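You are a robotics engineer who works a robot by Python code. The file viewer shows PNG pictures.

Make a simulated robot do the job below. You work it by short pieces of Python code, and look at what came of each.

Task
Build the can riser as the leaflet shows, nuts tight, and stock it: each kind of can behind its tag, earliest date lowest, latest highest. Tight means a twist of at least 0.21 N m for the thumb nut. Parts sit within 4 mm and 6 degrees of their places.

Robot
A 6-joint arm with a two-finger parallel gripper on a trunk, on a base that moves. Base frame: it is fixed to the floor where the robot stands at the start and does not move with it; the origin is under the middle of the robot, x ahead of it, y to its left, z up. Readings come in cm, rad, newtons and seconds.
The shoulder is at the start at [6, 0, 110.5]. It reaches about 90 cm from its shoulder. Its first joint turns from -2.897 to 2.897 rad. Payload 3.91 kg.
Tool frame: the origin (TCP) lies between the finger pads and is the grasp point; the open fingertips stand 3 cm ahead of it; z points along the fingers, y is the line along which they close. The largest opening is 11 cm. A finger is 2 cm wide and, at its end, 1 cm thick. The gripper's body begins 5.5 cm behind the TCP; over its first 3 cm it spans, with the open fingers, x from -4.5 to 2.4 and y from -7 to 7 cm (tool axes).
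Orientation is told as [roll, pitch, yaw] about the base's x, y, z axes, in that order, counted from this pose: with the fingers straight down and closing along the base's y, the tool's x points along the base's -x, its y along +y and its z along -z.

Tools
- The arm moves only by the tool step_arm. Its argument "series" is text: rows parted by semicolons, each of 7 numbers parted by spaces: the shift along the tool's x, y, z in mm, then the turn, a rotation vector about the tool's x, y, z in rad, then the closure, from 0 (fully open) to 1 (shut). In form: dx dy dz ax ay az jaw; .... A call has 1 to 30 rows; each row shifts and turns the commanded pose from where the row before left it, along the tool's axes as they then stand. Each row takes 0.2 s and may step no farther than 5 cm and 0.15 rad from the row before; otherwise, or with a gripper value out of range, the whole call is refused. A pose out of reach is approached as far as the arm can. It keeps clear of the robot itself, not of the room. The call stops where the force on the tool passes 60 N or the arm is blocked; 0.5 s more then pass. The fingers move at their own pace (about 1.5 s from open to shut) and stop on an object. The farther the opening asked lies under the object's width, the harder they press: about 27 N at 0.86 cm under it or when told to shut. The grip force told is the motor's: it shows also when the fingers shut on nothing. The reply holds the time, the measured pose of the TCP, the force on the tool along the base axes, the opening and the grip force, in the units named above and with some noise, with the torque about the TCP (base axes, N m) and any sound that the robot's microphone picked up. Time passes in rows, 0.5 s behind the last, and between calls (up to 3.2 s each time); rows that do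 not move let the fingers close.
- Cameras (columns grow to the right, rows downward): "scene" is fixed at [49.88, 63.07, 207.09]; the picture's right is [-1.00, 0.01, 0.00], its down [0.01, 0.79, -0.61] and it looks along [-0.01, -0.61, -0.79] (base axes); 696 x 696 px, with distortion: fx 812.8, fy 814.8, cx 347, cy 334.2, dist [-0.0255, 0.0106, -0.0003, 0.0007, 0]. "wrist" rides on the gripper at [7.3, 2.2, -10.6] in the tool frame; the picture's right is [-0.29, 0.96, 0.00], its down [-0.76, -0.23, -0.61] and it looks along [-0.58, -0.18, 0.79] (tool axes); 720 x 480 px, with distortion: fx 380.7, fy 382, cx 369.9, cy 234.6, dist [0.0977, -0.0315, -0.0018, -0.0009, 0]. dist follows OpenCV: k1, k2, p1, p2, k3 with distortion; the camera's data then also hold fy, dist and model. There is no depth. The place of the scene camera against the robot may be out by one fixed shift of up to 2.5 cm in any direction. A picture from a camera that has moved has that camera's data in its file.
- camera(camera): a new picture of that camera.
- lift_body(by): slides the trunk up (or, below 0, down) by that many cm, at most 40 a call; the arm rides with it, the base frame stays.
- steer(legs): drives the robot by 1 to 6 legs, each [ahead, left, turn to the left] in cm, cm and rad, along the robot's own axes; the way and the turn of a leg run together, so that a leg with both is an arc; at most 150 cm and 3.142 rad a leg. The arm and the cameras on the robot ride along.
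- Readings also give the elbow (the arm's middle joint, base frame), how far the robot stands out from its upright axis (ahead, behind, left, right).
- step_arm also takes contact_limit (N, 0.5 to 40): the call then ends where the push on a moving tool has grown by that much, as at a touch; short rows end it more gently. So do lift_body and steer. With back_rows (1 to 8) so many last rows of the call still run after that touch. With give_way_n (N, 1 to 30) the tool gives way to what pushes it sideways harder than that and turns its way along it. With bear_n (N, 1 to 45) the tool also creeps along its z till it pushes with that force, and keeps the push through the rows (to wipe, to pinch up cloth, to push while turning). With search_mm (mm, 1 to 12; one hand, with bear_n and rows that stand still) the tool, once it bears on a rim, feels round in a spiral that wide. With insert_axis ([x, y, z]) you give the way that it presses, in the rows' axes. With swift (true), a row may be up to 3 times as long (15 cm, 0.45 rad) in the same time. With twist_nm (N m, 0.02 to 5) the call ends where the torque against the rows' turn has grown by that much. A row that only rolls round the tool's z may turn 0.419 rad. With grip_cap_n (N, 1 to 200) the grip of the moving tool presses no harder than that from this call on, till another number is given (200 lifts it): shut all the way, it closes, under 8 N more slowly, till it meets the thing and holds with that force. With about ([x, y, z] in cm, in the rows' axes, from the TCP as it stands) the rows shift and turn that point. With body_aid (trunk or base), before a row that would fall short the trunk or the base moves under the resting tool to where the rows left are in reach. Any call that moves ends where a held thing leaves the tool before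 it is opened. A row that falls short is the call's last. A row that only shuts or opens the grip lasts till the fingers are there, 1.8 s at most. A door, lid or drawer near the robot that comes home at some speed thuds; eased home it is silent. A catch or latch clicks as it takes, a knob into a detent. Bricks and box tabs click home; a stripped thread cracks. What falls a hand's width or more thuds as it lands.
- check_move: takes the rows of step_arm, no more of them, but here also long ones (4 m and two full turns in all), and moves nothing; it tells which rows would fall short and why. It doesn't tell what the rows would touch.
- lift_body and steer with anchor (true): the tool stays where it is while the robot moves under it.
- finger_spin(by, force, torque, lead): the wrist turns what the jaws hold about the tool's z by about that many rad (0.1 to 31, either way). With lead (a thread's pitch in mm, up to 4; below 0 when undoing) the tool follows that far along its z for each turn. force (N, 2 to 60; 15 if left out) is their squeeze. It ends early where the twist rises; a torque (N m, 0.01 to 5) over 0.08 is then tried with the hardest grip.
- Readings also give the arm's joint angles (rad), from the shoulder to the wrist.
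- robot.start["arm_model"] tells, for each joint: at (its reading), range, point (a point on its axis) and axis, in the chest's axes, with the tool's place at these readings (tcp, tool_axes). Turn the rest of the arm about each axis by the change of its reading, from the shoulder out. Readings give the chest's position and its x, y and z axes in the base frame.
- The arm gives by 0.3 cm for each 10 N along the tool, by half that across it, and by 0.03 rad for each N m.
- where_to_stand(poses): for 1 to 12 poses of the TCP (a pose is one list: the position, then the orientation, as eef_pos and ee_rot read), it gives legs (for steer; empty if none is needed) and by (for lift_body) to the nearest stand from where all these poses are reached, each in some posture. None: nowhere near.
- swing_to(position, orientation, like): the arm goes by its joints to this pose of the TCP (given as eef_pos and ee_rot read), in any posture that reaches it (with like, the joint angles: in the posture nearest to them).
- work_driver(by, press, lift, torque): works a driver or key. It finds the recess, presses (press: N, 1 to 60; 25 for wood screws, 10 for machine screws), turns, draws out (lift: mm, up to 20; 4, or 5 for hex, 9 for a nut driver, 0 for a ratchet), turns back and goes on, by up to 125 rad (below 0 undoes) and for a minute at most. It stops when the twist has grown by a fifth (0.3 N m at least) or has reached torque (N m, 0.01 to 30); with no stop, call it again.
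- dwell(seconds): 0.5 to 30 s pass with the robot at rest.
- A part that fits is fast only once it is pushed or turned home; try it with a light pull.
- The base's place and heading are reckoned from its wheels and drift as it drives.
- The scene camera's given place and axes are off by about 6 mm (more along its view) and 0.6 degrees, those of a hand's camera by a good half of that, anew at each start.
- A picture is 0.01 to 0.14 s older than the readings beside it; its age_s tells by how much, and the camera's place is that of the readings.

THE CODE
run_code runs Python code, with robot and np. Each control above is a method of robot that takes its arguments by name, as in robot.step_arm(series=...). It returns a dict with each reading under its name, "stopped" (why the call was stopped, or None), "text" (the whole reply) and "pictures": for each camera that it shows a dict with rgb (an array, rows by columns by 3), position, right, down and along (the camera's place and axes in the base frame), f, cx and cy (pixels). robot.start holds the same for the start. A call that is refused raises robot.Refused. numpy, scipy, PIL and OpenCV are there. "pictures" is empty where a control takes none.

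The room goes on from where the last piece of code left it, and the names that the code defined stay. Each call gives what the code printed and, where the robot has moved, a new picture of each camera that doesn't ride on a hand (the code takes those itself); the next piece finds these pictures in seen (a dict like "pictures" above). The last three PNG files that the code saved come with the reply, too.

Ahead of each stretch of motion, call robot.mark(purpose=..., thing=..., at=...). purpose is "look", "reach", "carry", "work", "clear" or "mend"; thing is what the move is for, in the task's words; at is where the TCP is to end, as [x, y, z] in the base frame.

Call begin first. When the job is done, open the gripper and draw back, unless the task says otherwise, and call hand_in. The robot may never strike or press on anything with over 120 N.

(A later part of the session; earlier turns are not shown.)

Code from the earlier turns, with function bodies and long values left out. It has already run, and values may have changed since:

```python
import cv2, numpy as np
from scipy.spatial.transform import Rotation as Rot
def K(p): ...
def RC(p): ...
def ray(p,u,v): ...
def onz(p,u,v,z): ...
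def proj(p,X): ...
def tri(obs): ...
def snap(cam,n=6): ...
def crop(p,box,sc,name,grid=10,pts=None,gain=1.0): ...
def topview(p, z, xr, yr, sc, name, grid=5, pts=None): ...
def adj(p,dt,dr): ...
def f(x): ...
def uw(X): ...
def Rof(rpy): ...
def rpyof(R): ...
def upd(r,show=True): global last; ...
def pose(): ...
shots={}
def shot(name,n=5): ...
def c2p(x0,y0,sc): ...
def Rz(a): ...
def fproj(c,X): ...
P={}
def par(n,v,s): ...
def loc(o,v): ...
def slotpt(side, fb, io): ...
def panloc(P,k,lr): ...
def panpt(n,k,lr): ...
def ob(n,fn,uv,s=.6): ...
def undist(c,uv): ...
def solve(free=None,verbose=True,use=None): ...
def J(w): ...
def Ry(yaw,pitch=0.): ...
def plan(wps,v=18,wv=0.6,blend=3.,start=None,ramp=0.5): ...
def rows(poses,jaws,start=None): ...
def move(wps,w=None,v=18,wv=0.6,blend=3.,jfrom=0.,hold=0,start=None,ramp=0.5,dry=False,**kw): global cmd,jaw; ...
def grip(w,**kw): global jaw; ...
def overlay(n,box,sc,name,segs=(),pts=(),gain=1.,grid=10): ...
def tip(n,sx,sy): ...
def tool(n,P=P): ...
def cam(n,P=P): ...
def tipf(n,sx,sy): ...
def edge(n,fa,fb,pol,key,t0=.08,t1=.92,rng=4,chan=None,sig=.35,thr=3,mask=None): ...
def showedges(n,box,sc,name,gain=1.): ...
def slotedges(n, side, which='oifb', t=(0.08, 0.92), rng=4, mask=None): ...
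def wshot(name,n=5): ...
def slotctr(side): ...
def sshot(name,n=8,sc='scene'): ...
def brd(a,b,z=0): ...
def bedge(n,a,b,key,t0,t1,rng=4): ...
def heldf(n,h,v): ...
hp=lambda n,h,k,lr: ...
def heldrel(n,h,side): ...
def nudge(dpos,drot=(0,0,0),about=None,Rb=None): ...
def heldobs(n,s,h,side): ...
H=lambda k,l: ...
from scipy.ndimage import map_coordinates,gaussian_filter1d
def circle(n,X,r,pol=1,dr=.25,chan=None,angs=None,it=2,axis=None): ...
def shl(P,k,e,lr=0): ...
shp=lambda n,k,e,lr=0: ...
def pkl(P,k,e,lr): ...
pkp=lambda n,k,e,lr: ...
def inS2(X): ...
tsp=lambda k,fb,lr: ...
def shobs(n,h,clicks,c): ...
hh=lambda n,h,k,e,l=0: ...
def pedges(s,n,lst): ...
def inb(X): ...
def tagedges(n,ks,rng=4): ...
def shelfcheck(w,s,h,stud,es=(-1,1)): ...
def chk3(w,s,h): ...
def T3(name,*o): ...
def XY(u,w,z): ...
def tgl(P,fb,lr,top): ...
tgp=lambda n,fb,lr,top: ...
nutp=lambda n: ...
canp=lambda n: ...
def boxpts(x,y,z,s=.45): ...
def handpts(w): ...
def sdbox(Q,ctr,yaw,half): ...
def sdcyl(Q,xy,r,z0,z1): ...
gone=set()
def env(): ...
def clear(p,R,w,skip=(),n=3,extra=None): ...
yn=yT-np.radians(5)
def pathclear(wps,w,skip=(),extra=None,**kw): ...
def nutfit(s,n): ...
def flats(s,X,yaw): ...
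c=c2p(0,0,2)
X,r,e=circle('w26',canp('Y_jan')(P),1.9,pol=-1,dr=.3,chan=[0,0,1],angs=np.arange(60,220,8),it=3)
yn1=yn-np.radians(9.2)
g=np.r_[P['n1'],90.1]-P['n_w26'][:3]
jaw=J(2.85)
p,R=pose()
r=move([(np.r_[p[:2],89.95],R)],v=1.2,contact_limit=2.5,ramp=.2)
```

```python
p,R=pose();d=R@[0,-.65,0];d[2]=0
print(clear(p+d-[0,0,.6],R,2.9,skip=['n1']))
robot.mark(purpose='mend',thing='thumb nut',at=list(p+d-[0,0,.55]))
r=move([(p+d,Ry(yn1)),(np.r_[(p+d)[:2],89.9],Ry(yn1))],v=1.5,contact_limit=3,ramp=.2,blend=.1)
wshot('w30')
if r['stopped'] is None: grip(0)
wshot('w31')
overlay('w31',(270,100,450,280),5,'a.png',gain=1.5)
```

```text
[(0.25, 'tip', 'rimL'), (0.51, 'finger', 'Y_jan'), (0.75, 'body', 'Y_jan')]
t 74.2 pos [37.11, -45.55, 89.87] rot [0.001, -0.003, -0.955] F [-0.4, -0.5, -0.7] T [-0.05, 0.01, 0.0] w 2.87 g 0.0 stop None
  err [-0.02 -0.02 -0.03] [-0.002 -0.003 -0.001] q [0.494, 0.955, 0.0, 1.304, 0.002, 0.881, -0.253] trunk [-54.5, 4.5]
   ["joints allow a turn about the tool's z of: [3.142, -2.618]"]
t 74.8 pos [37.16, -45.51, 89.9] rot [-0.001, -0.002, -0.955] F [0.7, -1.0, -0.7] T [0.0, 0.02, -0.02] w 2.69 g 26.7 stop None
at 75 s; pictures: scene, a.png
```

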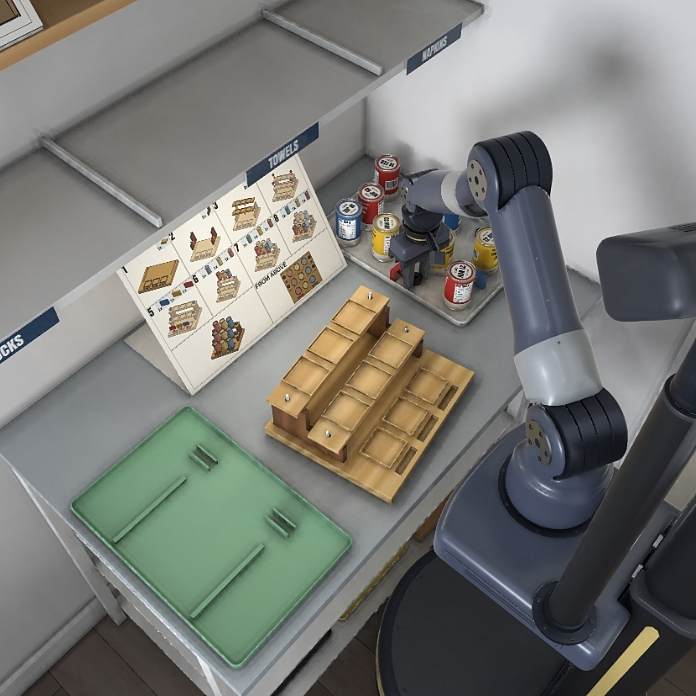

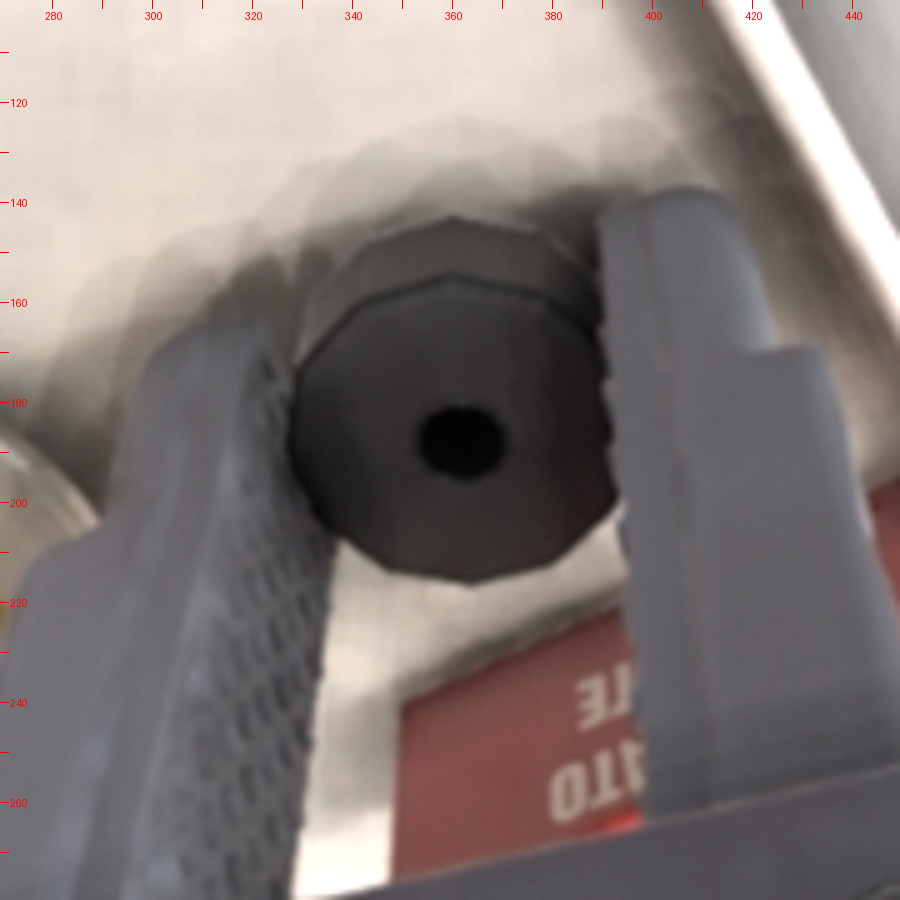

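```python
gone.add('n1')
st=panpt('rA2','s2',0)(P);print(st,uw(st))
p,R=pose();h=st+[0,0,3.7+4.6]
wps=[(p+[0.3,.2,6],R),(np.r_[p[:2]+[2,2.5],104.5],R),(h,Ry(yn1))]
nutheld=boxpts((-1.4,1.4),(-1.4,1.4),(2.2,3.7))
print(pathclear(wps,2.7,extra=nutheld))
robot.mark(purpose='carry',thing='thumb nut',at=list(st+[0,0,3.7]))
move(wps,v=14)
wshot('w32',8);sshot('s32')
overlay('w32',(0,0,720,480),2,'a.png',grid=0,pts=[panpt('rA2',k,0)(P) for k in('s1','s2')])
```

```text
[ 46.556 -31.847  98.421] [ 5.982 56.088 98.421]
[(0.51, 'tip', 'rimL'), (0.73, 'finger', 'Y_jan'), (1.37, 'held', 'tR'), (1.91, 'tip', 'Y_jan')]
t 77.8 pos [46.55, -31.7, 106.68] rot [-0.001, -0.002, -0.955] F [0.5, 0.2, -0.1] T [0.01, -0.01, 0.0] w 2.69 g 26.9 stop None
  err [-0.01  0.15 -0.04] [-0.002 -0.    -0.001] q [0.182, 0.515, 0.0, 1.477, 0.0, 1.148, 0.061] trunk [-54.5, 4.5]
   ["joints allow a turn about the tool's z of: [2.793, -2.967]"]
at 78 s; pictures: scene, a.png
```

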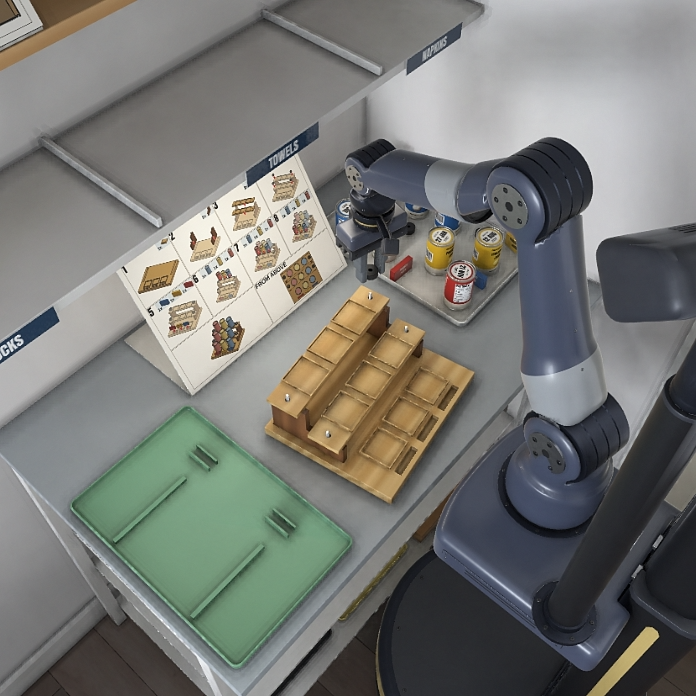

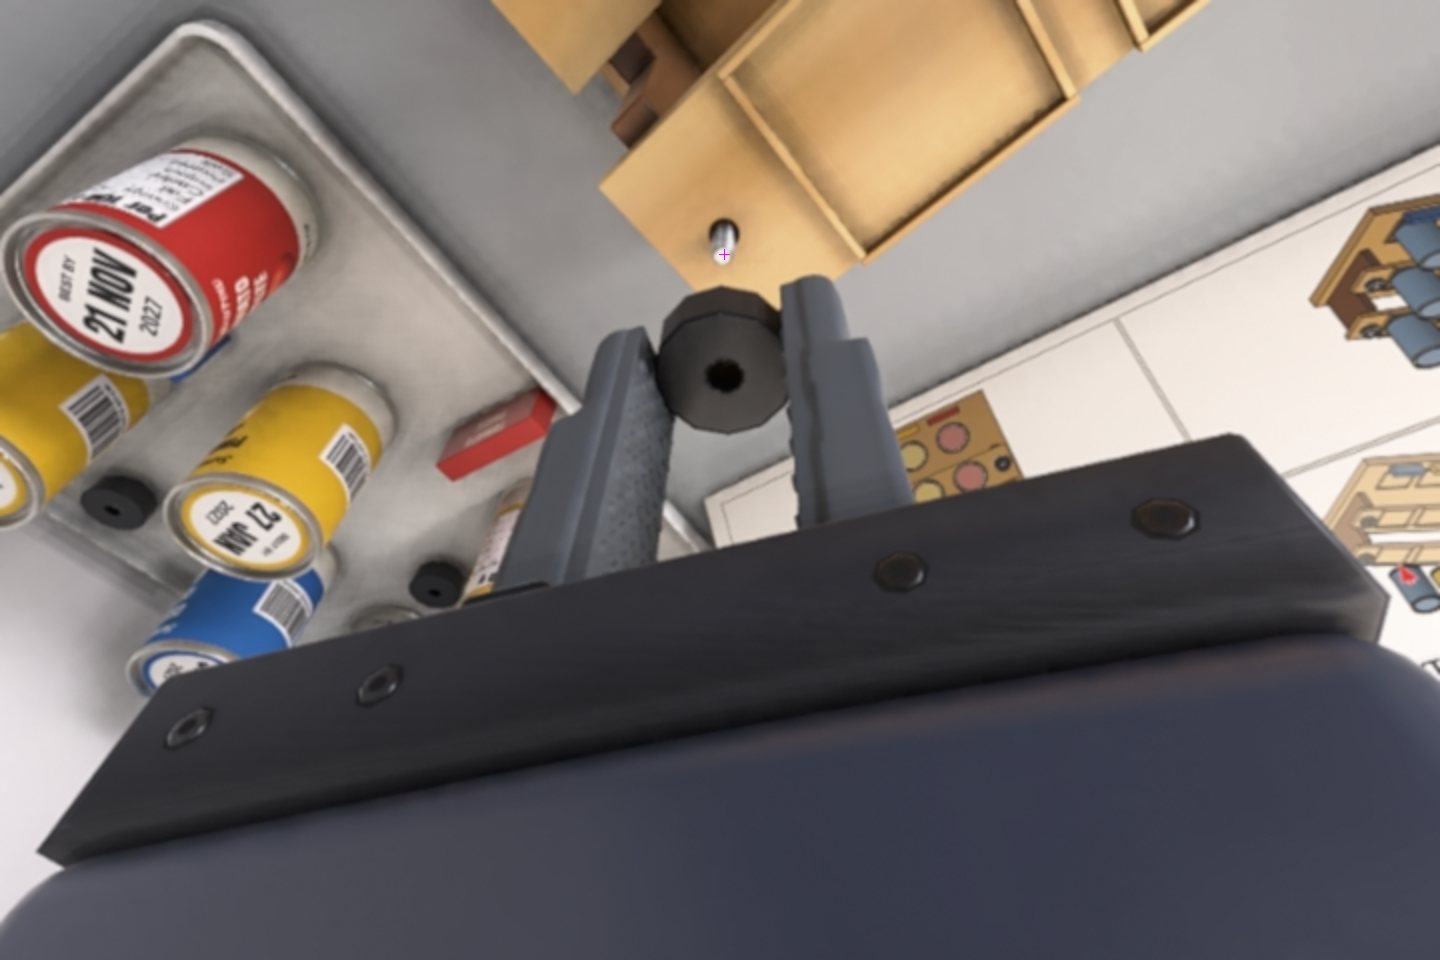

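```python
crop(shots['w32'],(270,0,590,230),4,'a.png',gain=1.1)
crop(shots['s25'],(255,275,485,505),5,'b.png')
```

```text
at 78 s; pictures: a.png, b.png
```

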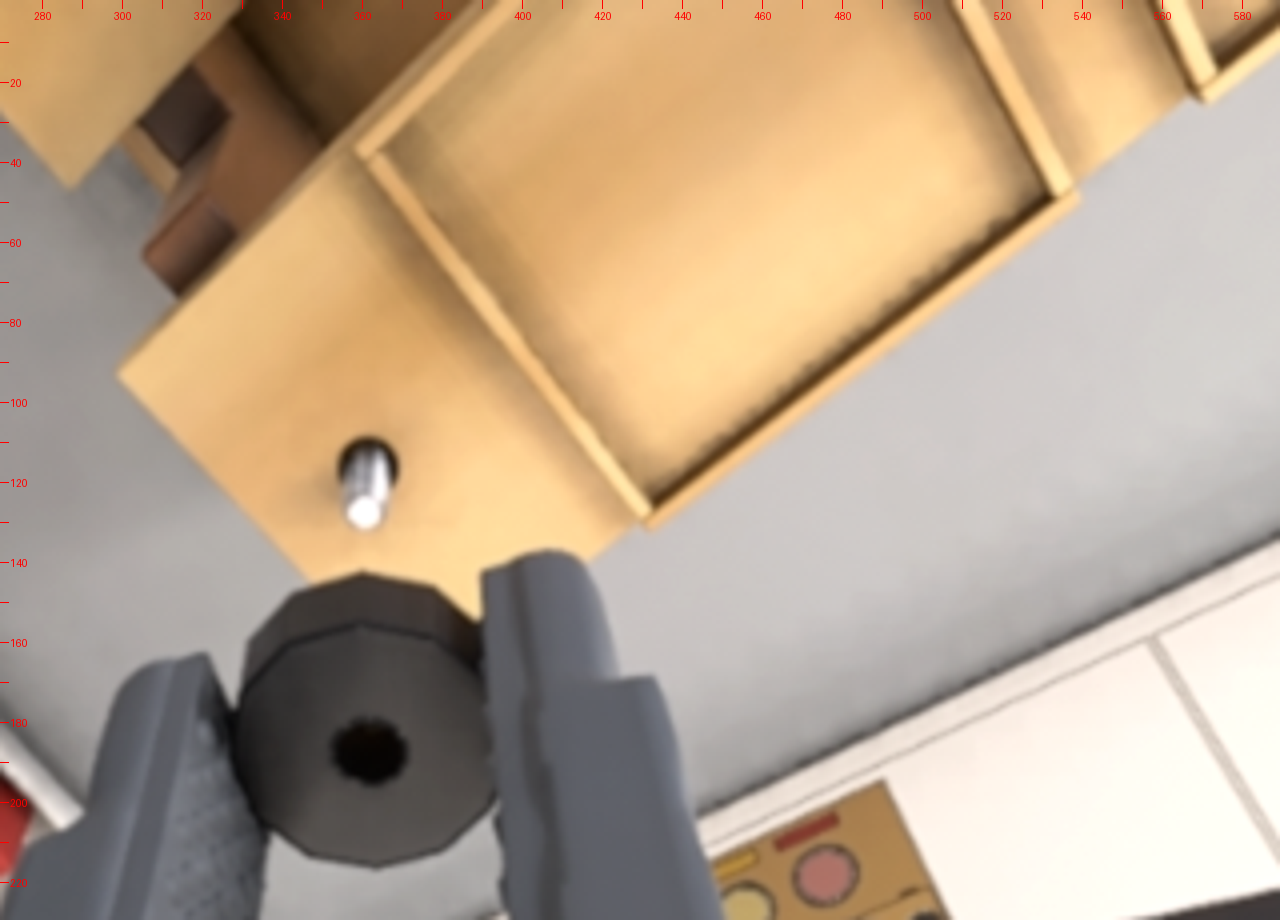

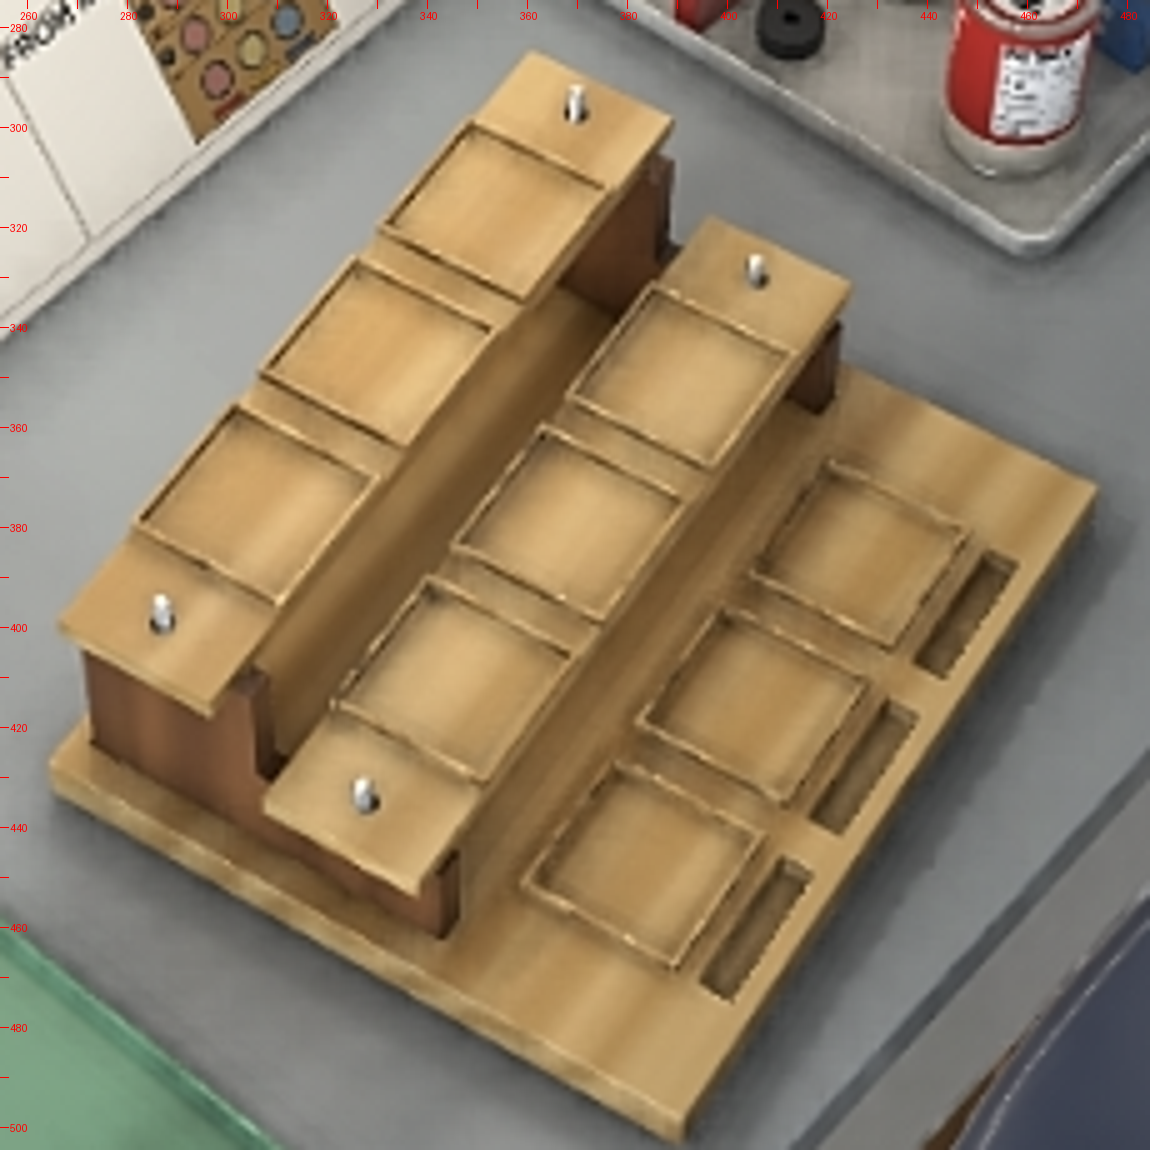

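```python
by=P['board'][3]
par('hiS',np.r_[loc(P['board'],[3.87,0,9.35]),by-np.pi/2],[.2,.2,.2,.01]);par('loS',np.r_[loc(P['board'],[-3.7,0,4.9]),by-np.pi/2],[.2,.2,.2,.01])
c=c2p(255,275,5)
for n,k,e,l,xy in [('hiS','c',1,1,(531,50)),('hiS','c',1,-1,(675,119)),('hiS','c',-1,1,(57,626)),('hiS','c',-1,-1,(211,708)),('loS','c',1,1,(709,214)),('loS','c',1,-1,(853,286)),('loS','c',-1,1,(264,803)),('loS','c',-1,-1,(417,886))]: ob('s25',shp(n,k,e,l),c(*xy),.4)
par('sz',[1.15],[.15])
STUD={'hR':('hiS',1),'hL':('hiS',-1),'lR':('loS',1),'lL':('loS',-1)}
stp=lambda k:(lambda P:np.r_[P['st'+k],P[STUD[k][0]][2]+P['sz'][0]])
for k,(n,e) in STUD.items(): par('st'+k,shp(n,'h',e)(P)[:2],.15)
for k,xy in dict(hR=(577,92),lR=(757,262),hL=(161,601),lL=(362,786)).items(): ob('s25',stp(k),c(*xy),.4)
c=c2p(270,0,4)
ob('w32',stp('hR'),c(365,512),.4);ob('w32',shp('hiS','h',1),c(368,467),.5);ob('w32',shp('hiS','c',1,-1),c(115,374),.6);ob('w32',shp('loS','c',1,1),c(71,193),.6)
for a,xy in [((1,1,-1),(352,149)),((1,1,1),(648,533)),((1,-1,1),(1083,200)),((0,1,1),(1203,106))]: ob('w32',pkp('hiS',*a),c(*xy),.6)
ob('w32',nutp('n3'),c2p(0,0,2)(114,509),.7);ob('w32',nutp('n2'),c2p(0,0,2)(435,591),.7)
solve(free=['hiS','loS','sz','n_w32','n3']+['st'+k for k in STUD],verbose=False)
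print(P['n_w32'],P['sz'],inb(P['hiS'][:3]),inb(P['loS'][:3]),P['hiS'][3]-by+np.pi/2,P['loS'][3]-by+np.pi/2)
for k in STUD: print(k,inb(stp(k)(P)))
def nutinhand(s,z=2.16):
    t,R=tool(s);X,r,e=circle(s,t+R@[0,0,z],.32,pol=1,dr=.22,it=3);v=R.T@(X-t);return v,r,e
v,r,e=nutinhand('w32');print('nut top in tool',v,r,e)
t,R=tool('w32');print('stud minus nut bottom',stp('hR')(P)-(t+R@(v+[0,0,1.5])))
```

```text
{'s0': 0.42, 'w1': 0.52, 'w0': 0.5, 'w2': 0.37, 'w3': 0.45, 'w5': 1.01, 'w9': 0.54, 'w10': 0.61, 'w11': 0.61, 'w13': 0.35, 'w14': 0.24, 's16': 0.32, 'w16': 0.49, 's11': 0.39, 's12': 0.08, 's17': 0.09, 'w19': 0.28, 'w21': 0.36, 's21': 0.2, 'w22': 0.37, 's22': 0.4, 's23': 0.46, 'w25': 0.47, 's19': 0.38, 'w26': 0.41, 's25': 0.29, 'w32': 0.23, 'w1e': 0.14, 's0e': 0.13, 'w2e': 0.09, 'w3e': 0.12, 'w0e': 0.13, 'w5e': 0.39, 's5e': 0.16, 'w6e': 0.07, 'w9e': 0.12, 'w11e': 0.32, 's11e': 0.17, 'w16e': 0.1, 's16e': 0.12, 'w17e': 0.1, 's19e': 0.22, 's18e': 0.14, 's21e': 0.1, 'w21e': 0.21, 'w22e': 0.24, 'w23e': 0.23}
[ 0.086  0.069 -0.055 -0.001  0.     0.   ] [1.125] [3.77  0.154 9.331] [-3.837 -0.033  4.839] 0.0032498882872102897 0.0037085061538078
hR [  3.905 -12.757  10.456]
hL [ 3.9   12.801 10.456]
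lR [ -3.715 -12.778   5.965]
lL [-3.708 12.833  5.965]
nut top in tool [-0.119 -0.033  2.16 ] 0.3665832789309331 0.014453902795534553
stud minus nut bottom [-0.172 -0.109 -4.551]
at 78 s; pictures: none, as the robot has not moved
```

```python
vn=v.copy()
def over(s,k,dz,yaw):
    """tool pose (in readings of picture s) that puts the held nut's underside dz over stud k"""
    t,R=tool(s);Q=Ry(yaw);n=P['n_'+s]
    return stp(k)(P)+[0,0,dz]-Q@(vn+[0,0,1.5])-n[:3],Rot.from_rotvec(-n[3:]).as_matrix()@Q
robot.mark(purpose='carry',thing='thumb nut',at=list(over('w32','hR',0,yn1)[0]))
move([over('w32','hR',.3,yn1)],v=6)
wshot('w33',8);sshot('s33')
ALLC=[(n,'p',(k,e,l)) for n in('hiS','loS') for k in(-1,0,1) for e in(1,-1) for l in(1,-1)]+[(n,'c',(e,l)) for n in('hiS','loS') for e in(1,-1) for l in(1,-1)]
def cfn(n,t,a): return pkp(n,*a) if t=='p' else shp(n,'c',*a)
overlay('w33',(230,0,630,260),3,'a.png',pts=[cfn(*a)(P) for a in ALLC])
t,R=tool('w33');overlay('s33',(335,255,405,325),12,'b.png',pts=[stp('hR')(P)])
```

```text
t 79.4 pos [46.36, -31.87, 102.44] rot [-0.001, -0.002, -0.955] F [0.5, -0.3, 1.0] T [-0.02, -0.02, 0.0] w 2.69 g 26.9 stop None
  err [-0.02 -0.05  0.01] [-0.003 -0.    -0.001] q [0.187, 0.579, 0.0, 1.525, 0.0, 1.033, 0.056] trunk [-54.5, 4.5]
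   ["joints allow a turn about the tool's z of: [2.967, -2.967]"]
at 79 s; pictures: scene, a.png, b.png
```

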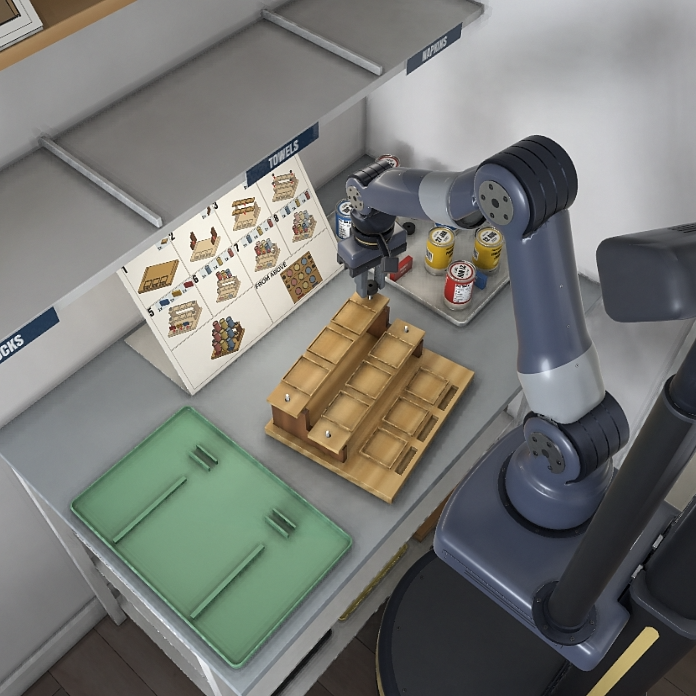

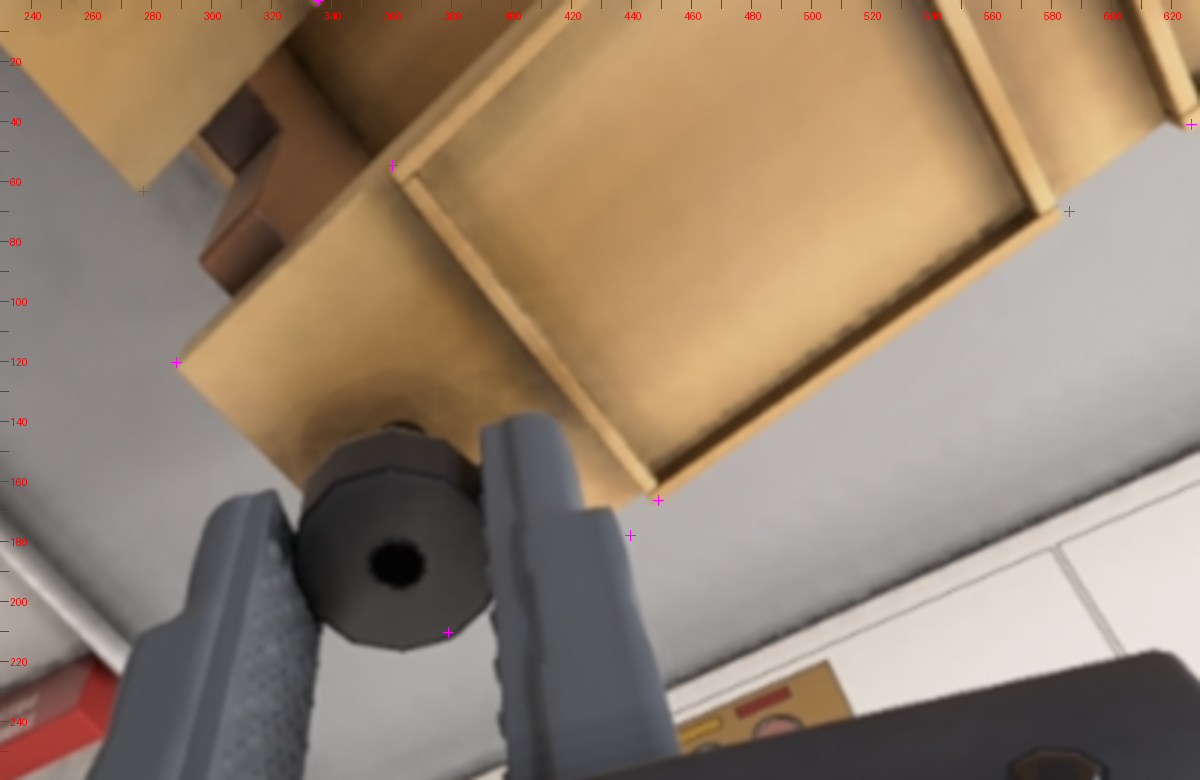

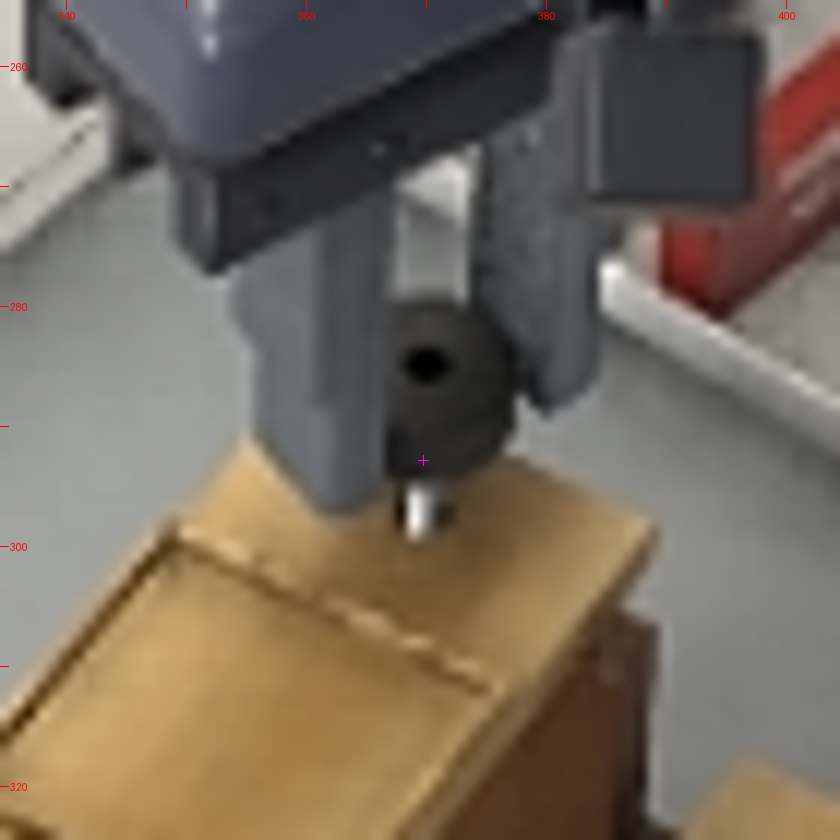

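```python
c=c2p(230,0,3)
for a,xy in [(('hiS','c',(1,-1)),(178,366)),(('loS','c',(1,1)),(140,197)),(('hiS','p',(1,1,-1)),(391,176)),(('hiS','p',(1,1,1)),(654,502)),(('hiS','p',(1,-1,1)),(1063,217)),(('hiS','p',(0,1,1)),(1184,131))]: ob('w33',cfn(*a),c(*xy),.6)
def nutcheck(w,s,k,z=2.16):
    solve(free=['n_'+w],use=[w],verbose=False)
    t,R=tool(w);top=t+R@vn
    X,r,e=circle(s,top,.33,pol=1,dr=.25,it=2);print('scene nut top minus model',X-top,r)
    Xt,er=tri([(cam(s),*fproj(cam(s),X)[0]),(cam(w),*fproj(cam(w),top)[0])]);print('triangulated top in tool',R.T@(Xt-t),er)
    d=stp(k)(P)-(t+R@(vn+[0,0,1.5]));print('n',P['n_'+w],'stud minus nut underside',d);return d
nutcheck('w33','s33','hR')
```

```text
{'w33': 0.54}
scene nut top minus model [ 0.004 -0.083  0.   ] 0.3139279754083563
triangulated top in tool [-0.051  0.007  1.998] [array([0.1, 0.1]), array([0.3, 0.4])]
n [ 0.11   0.033  0.031  0.    -0.001 -0.   ] stud minus nut underside [-0.01   0.094 -0.397]
at 79 s; pictures: none, as the robot has not moved
```

```python
p,R=pose()
robot.mark(purpose='carry',thing='thumb nut',at=list(p-[0,0,.6]))
r=move([(p+[0,.05,-.2],R),(p+[0,.05,-1.1],R)],v=1.2,contact_limit=4,ramp=.2,blend=.1);print(r['text'])
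wshot('w34',8);sshot('s34')
overlay('w34',(230,0,630,260),3,'a.png',pts=[cfn(*a)(P) for a in ALLC])
overlay('s34',(335,255,405,325),12,'b.png',pts=[stp('hR')(P)])
t,R=tool('w34');print(stp('hR')(P)-(t+R@(vn+[0,0,1.5])))
```

```text
t 81.3 pos [46.41, -31.97, 101.35] rot [0.001, -0.002, -0.955] F [0.6, 0.8, -1.3] T [0.01, -0.07, -0.02] w 2.69 g 26.4 stop stopped in row 6: the force on the tool changed by as much as was asked; the commanded pose now lies on the row's line, as far along as the tool got
  err [ 0.05 -0.15  0.01] [ 0.001 -0.002  0.   ] q [0.187, 0.593, 0.0, 1.538, 0.002, 1.009, 0.054] trunk [-54.5, 4.5]
   ["joints allow a turn about the tool's z of: [2.967, -2.967]", "stopped in row 6: the force on the tool changed by as much as was asked; the commanded pose now lies on the row's line, as far along as the tool got"]
time: 81.3
eef_pos: [46.41, -31.97, 101.35]
ee_rot: [0.001, -0.002, -0.955]
ft_force: [0.6, 0.8, -1.3]
ft_torque: [0.01, -0.07, -0.02]
grip_width: 2.69
grasp_force: 26.4
joint angles: [0.187, 0.593, 0.0, 1.538, 0.002, 1.009, 0.054]
elbow: [29.72, -10.87, 142.37]
joints allow a turn about the tool's z of: [2.967, -2.967]
trunk travel left (down, up): [-54.5, 4.5]
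robot x, y, heading: [13.65, 6.97, -0.711]
stands out: [55.0, 29.6, 29.6, 29.6]
chest position: [14.07, 7.19, 110.57]
chest axes: [[0.7573, -0.653, -0.0008], [0.653, 0.7573, -0.0003], [0.0008, -0.0003, 1.0]]
stopped in row 6: the force on the tool changed by as much as was asked; the commanded pose now lies on the row's line, as far along as the tool got
[-0.051  0.183  0.683]
at 81 s; pictures: scene, a.png, b.png
```

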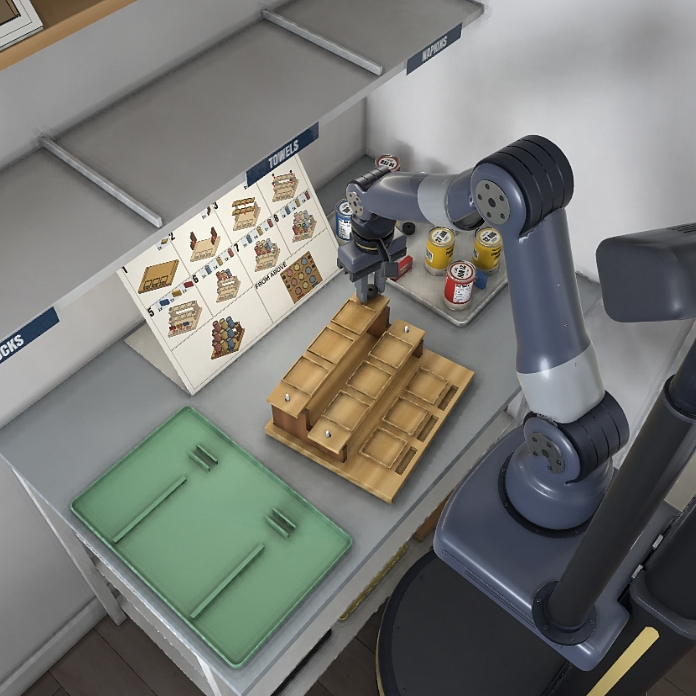

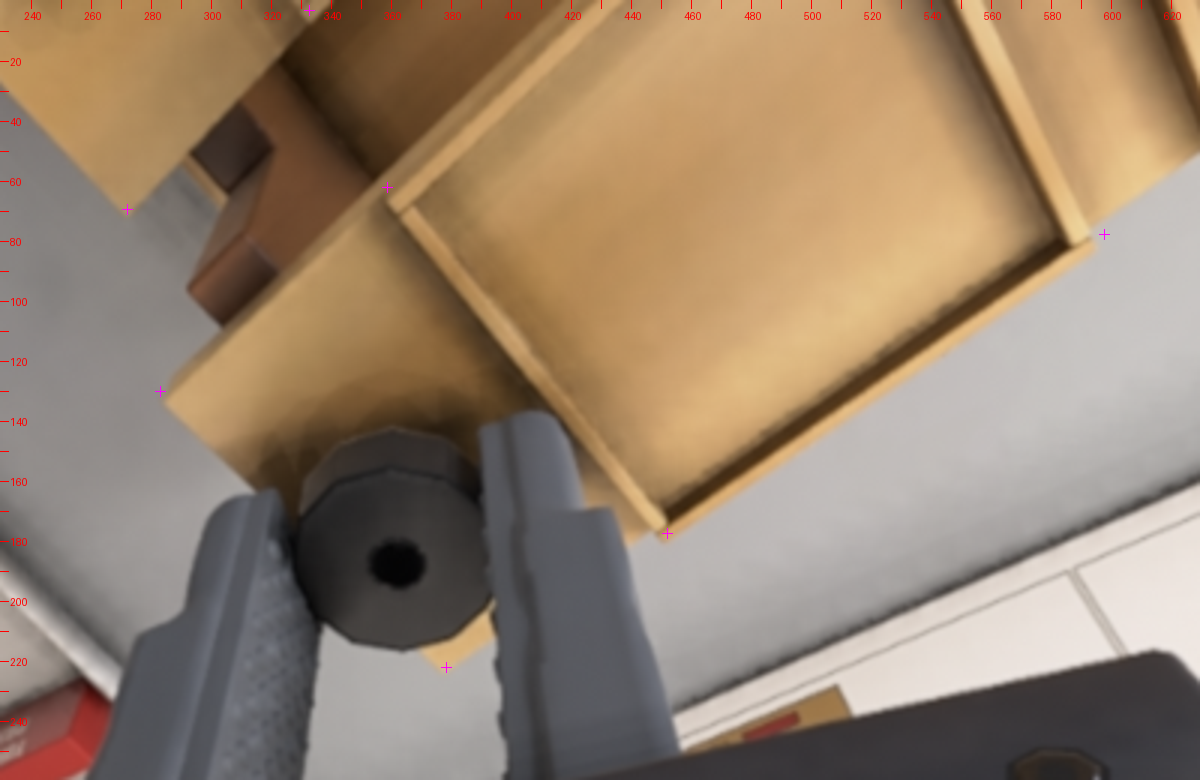

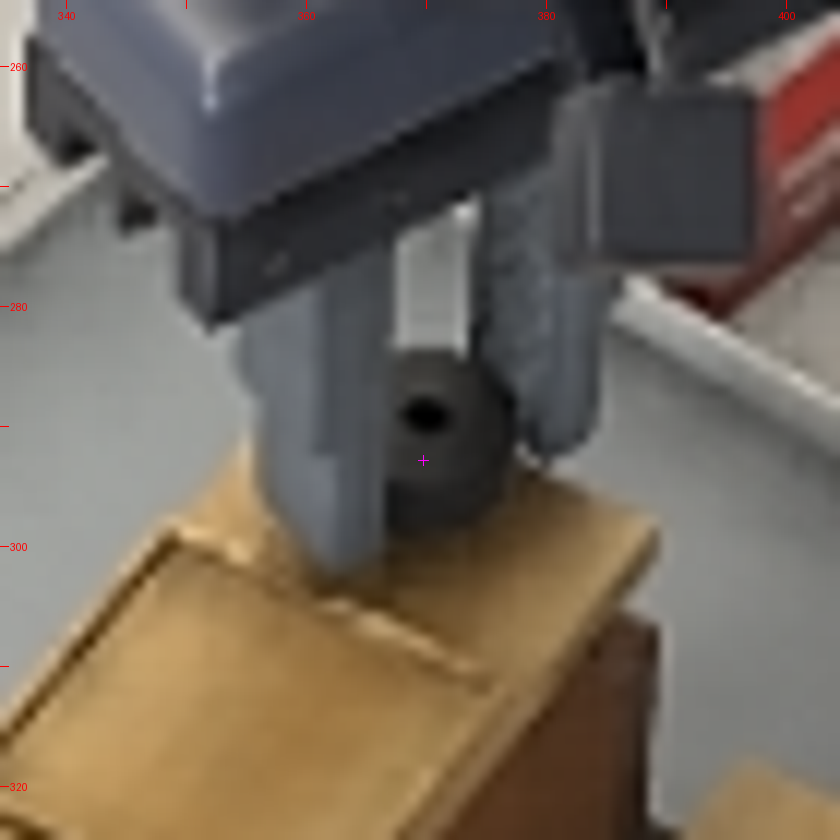

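```python
def nutheight(w,s):
    t,R=tool(w);X0=t+R@[0,0,2.2]
    Xw,r,_=circle(w,X0,.33,pol=1,dr=.25,it=3);uv=fproj(cam(w),Xw)[0];o,d=ray(cam(w),*uv);return uv
uv0=nutheight('w34','s34');print(uv0)
robot.mark(purpose='work',thing='thumb nut',at=list(pose()[0]-[0,0,.5]))
r=upd(robot.finger_spin(by=9.5,force=15,torque=0.27,lead=0.8));print(r['text'])
wshot('w35',8);sshot('s35')
overlay('w35',(230,0,630,260),3,'a.png',pts=[cfn(*a)(P) for a in ALLC])
overlay('s35',(335,255,405,325),12,'b.png',pts=[stp('hR')(P)])
```

```text
[362.086 187.858]
t 117.3 pos [46.46, -31.93, 101.32] rot [-0.003, 0.011, -1.024] F [0.3, -0.4, -0.1] T [0.0, -0.01, 0.02] w 4.24 g 0.3 stop None
time: 117.3
eef_pos: [46.46, -31.93, 101.32]
ee_rot: [-0.003, 0.011, -1.024]
ft_force: [0.3, -0.4, -0.1]
mean force: [0.3, -0.16, 0.33]
ft_torque: [0.0, -0.01, 0.02]
grip_width: 4.24
grasp_force: 0.3
joint angles: [0.187, 0.602, 0.0, 1.527, -0.002, 1.023, 0.126]
elbow: [29.49, -11.04, 141.95]
trunk travel left (down, up): [-54.5, 4.5]
robot x, y, heading: [13.65, 6.97, -0.711]
stands out: [55.3, 29.6, 29.6, 29.6]
chest position: [14.06, 7.2, 110.58]
chest axes: [[0.7573, -0.653, -0.0008], [0.653, 0.7573, -0.0002], [0.0007, -0.0003, 1.0]]
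fingers rolled: 9.495
strokes: 5
at 117 s; pictures: scene, a.png, b.png
```

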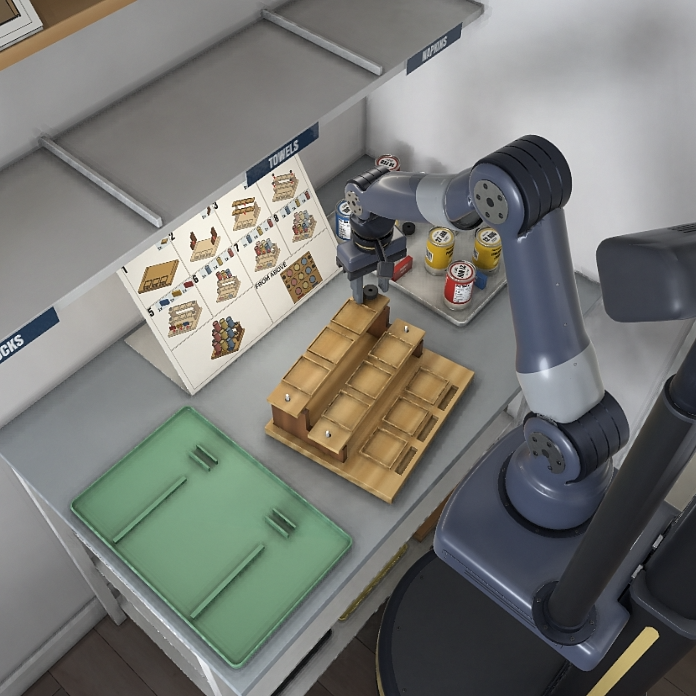

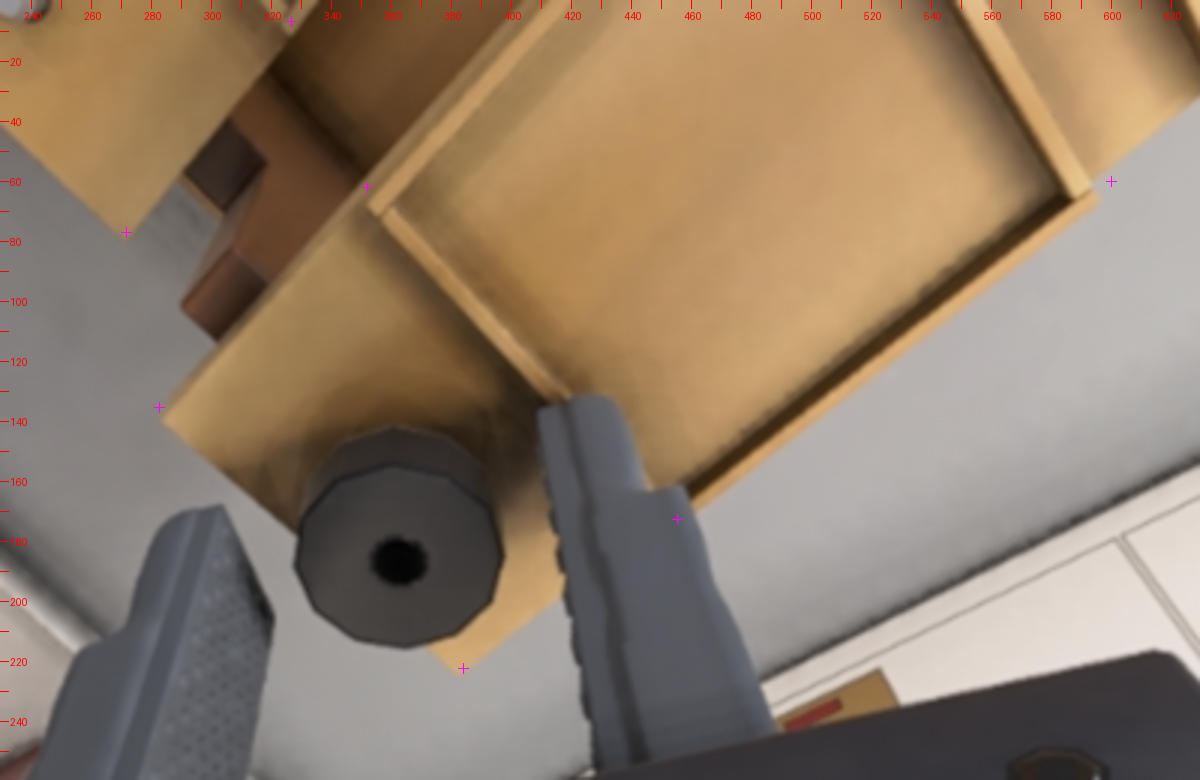

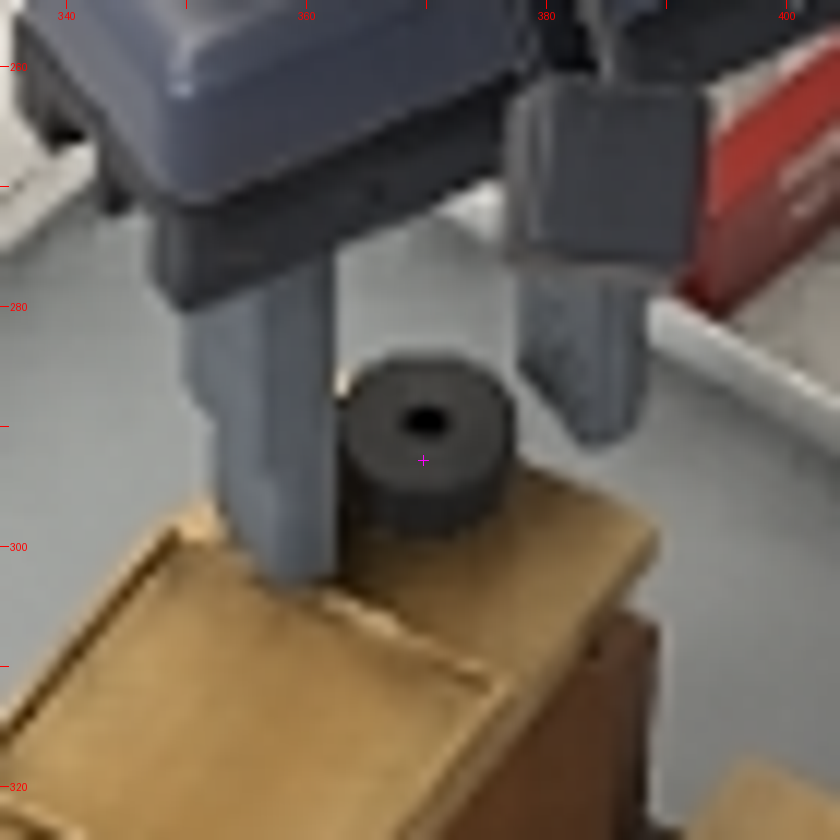

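```python
def nutz(s,k,z0=None):
    c=cam(s);S_=stp(k)(P);X0=S_+[0,0,.75 if z0 is None else z0]
    X,r,e=circle(s,X0,.33,pol=1,dr=.3,it=3);o,d=ray(c,*fproj(c,X)[0]);lam=((S_-o)[:2]@d[:2])/(d[:2]@d[:2]);Y=o+d*lam
    return round(Y[2]-P[STUD[k][0]][2],3),(Y-S_)[:2].round(2)
print(nutz('s34','hR'),nutz('s35','hR'))
jaw=J(4.24)
robot.mark(purpose='work',thing='thumb nut',at=list(pose()[0]-[0,0,.4]))
r=upd(robot.finger_spin(by=31,force=15,torque=0.27,lead=0.8));print(r['text'])
wshot('w36',8);sshot('s36');print(nutz('s36','hR',.3))
overlay('w36',(230,0,630,260),3,'a.png',pts=[cfn(*a)(P) for a in ALLC])
overlay('s36',(335,255,405,325),12,'b.png',pts=[stp('hR')(P)])
```

```text
(np.float64(2.106), array([ 0., -0.])) (np.float64(1.972), array([-0.02,  0.  ]))
t 184.8 pos [46.63, -32.11, 101.15] rot [0.002, 0.016, -1.001] F [-0.2, -0.6, -0.3] T [0.01, -0.02, -0.03] w 4.22 g 0.0 stop the twist at the wrist rose to the torque asked for
time: 184.8
eef_pos: [46.63, -32.11, 101.15]
ee_rot: [0.002, 0.016, -1.001]
ft_force: [-0.2, -0.6, -0.3]
mean force: [0.1, 0.04, -0.05]
ft_torque: [0.01, -0.02, -0.03]
grip_width: 4.22
grasp_force: 0.0
joint angles: [0.187, 0.611, 0.0, 1.518, 0.003, 1.028, 0.101]
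elbow: [29.86, -11.01, 141.97]
trunk travel left (down, up): [-54.5, 4.5]
robot x, y, heading: [13.65, 6.97, -0.711]
stands out: [55.6, 29.6, 29.6, 29.6]
chest position: [14.06, 7.2, 110.58]
chest axes: [[0.7573, -0.653, -0.0008], [0.653, 0.7573, -0.0002], [0.0007, -0.0003, 1.0]]
fingers rolled: 16.197
strokes: 8
stopped: the twist at the wrist rose to the torque asked for
(np.float64(1.722), array([ 0.04, -0.  ]))
at 185 s; pictures: scene, a.png, b.png
```

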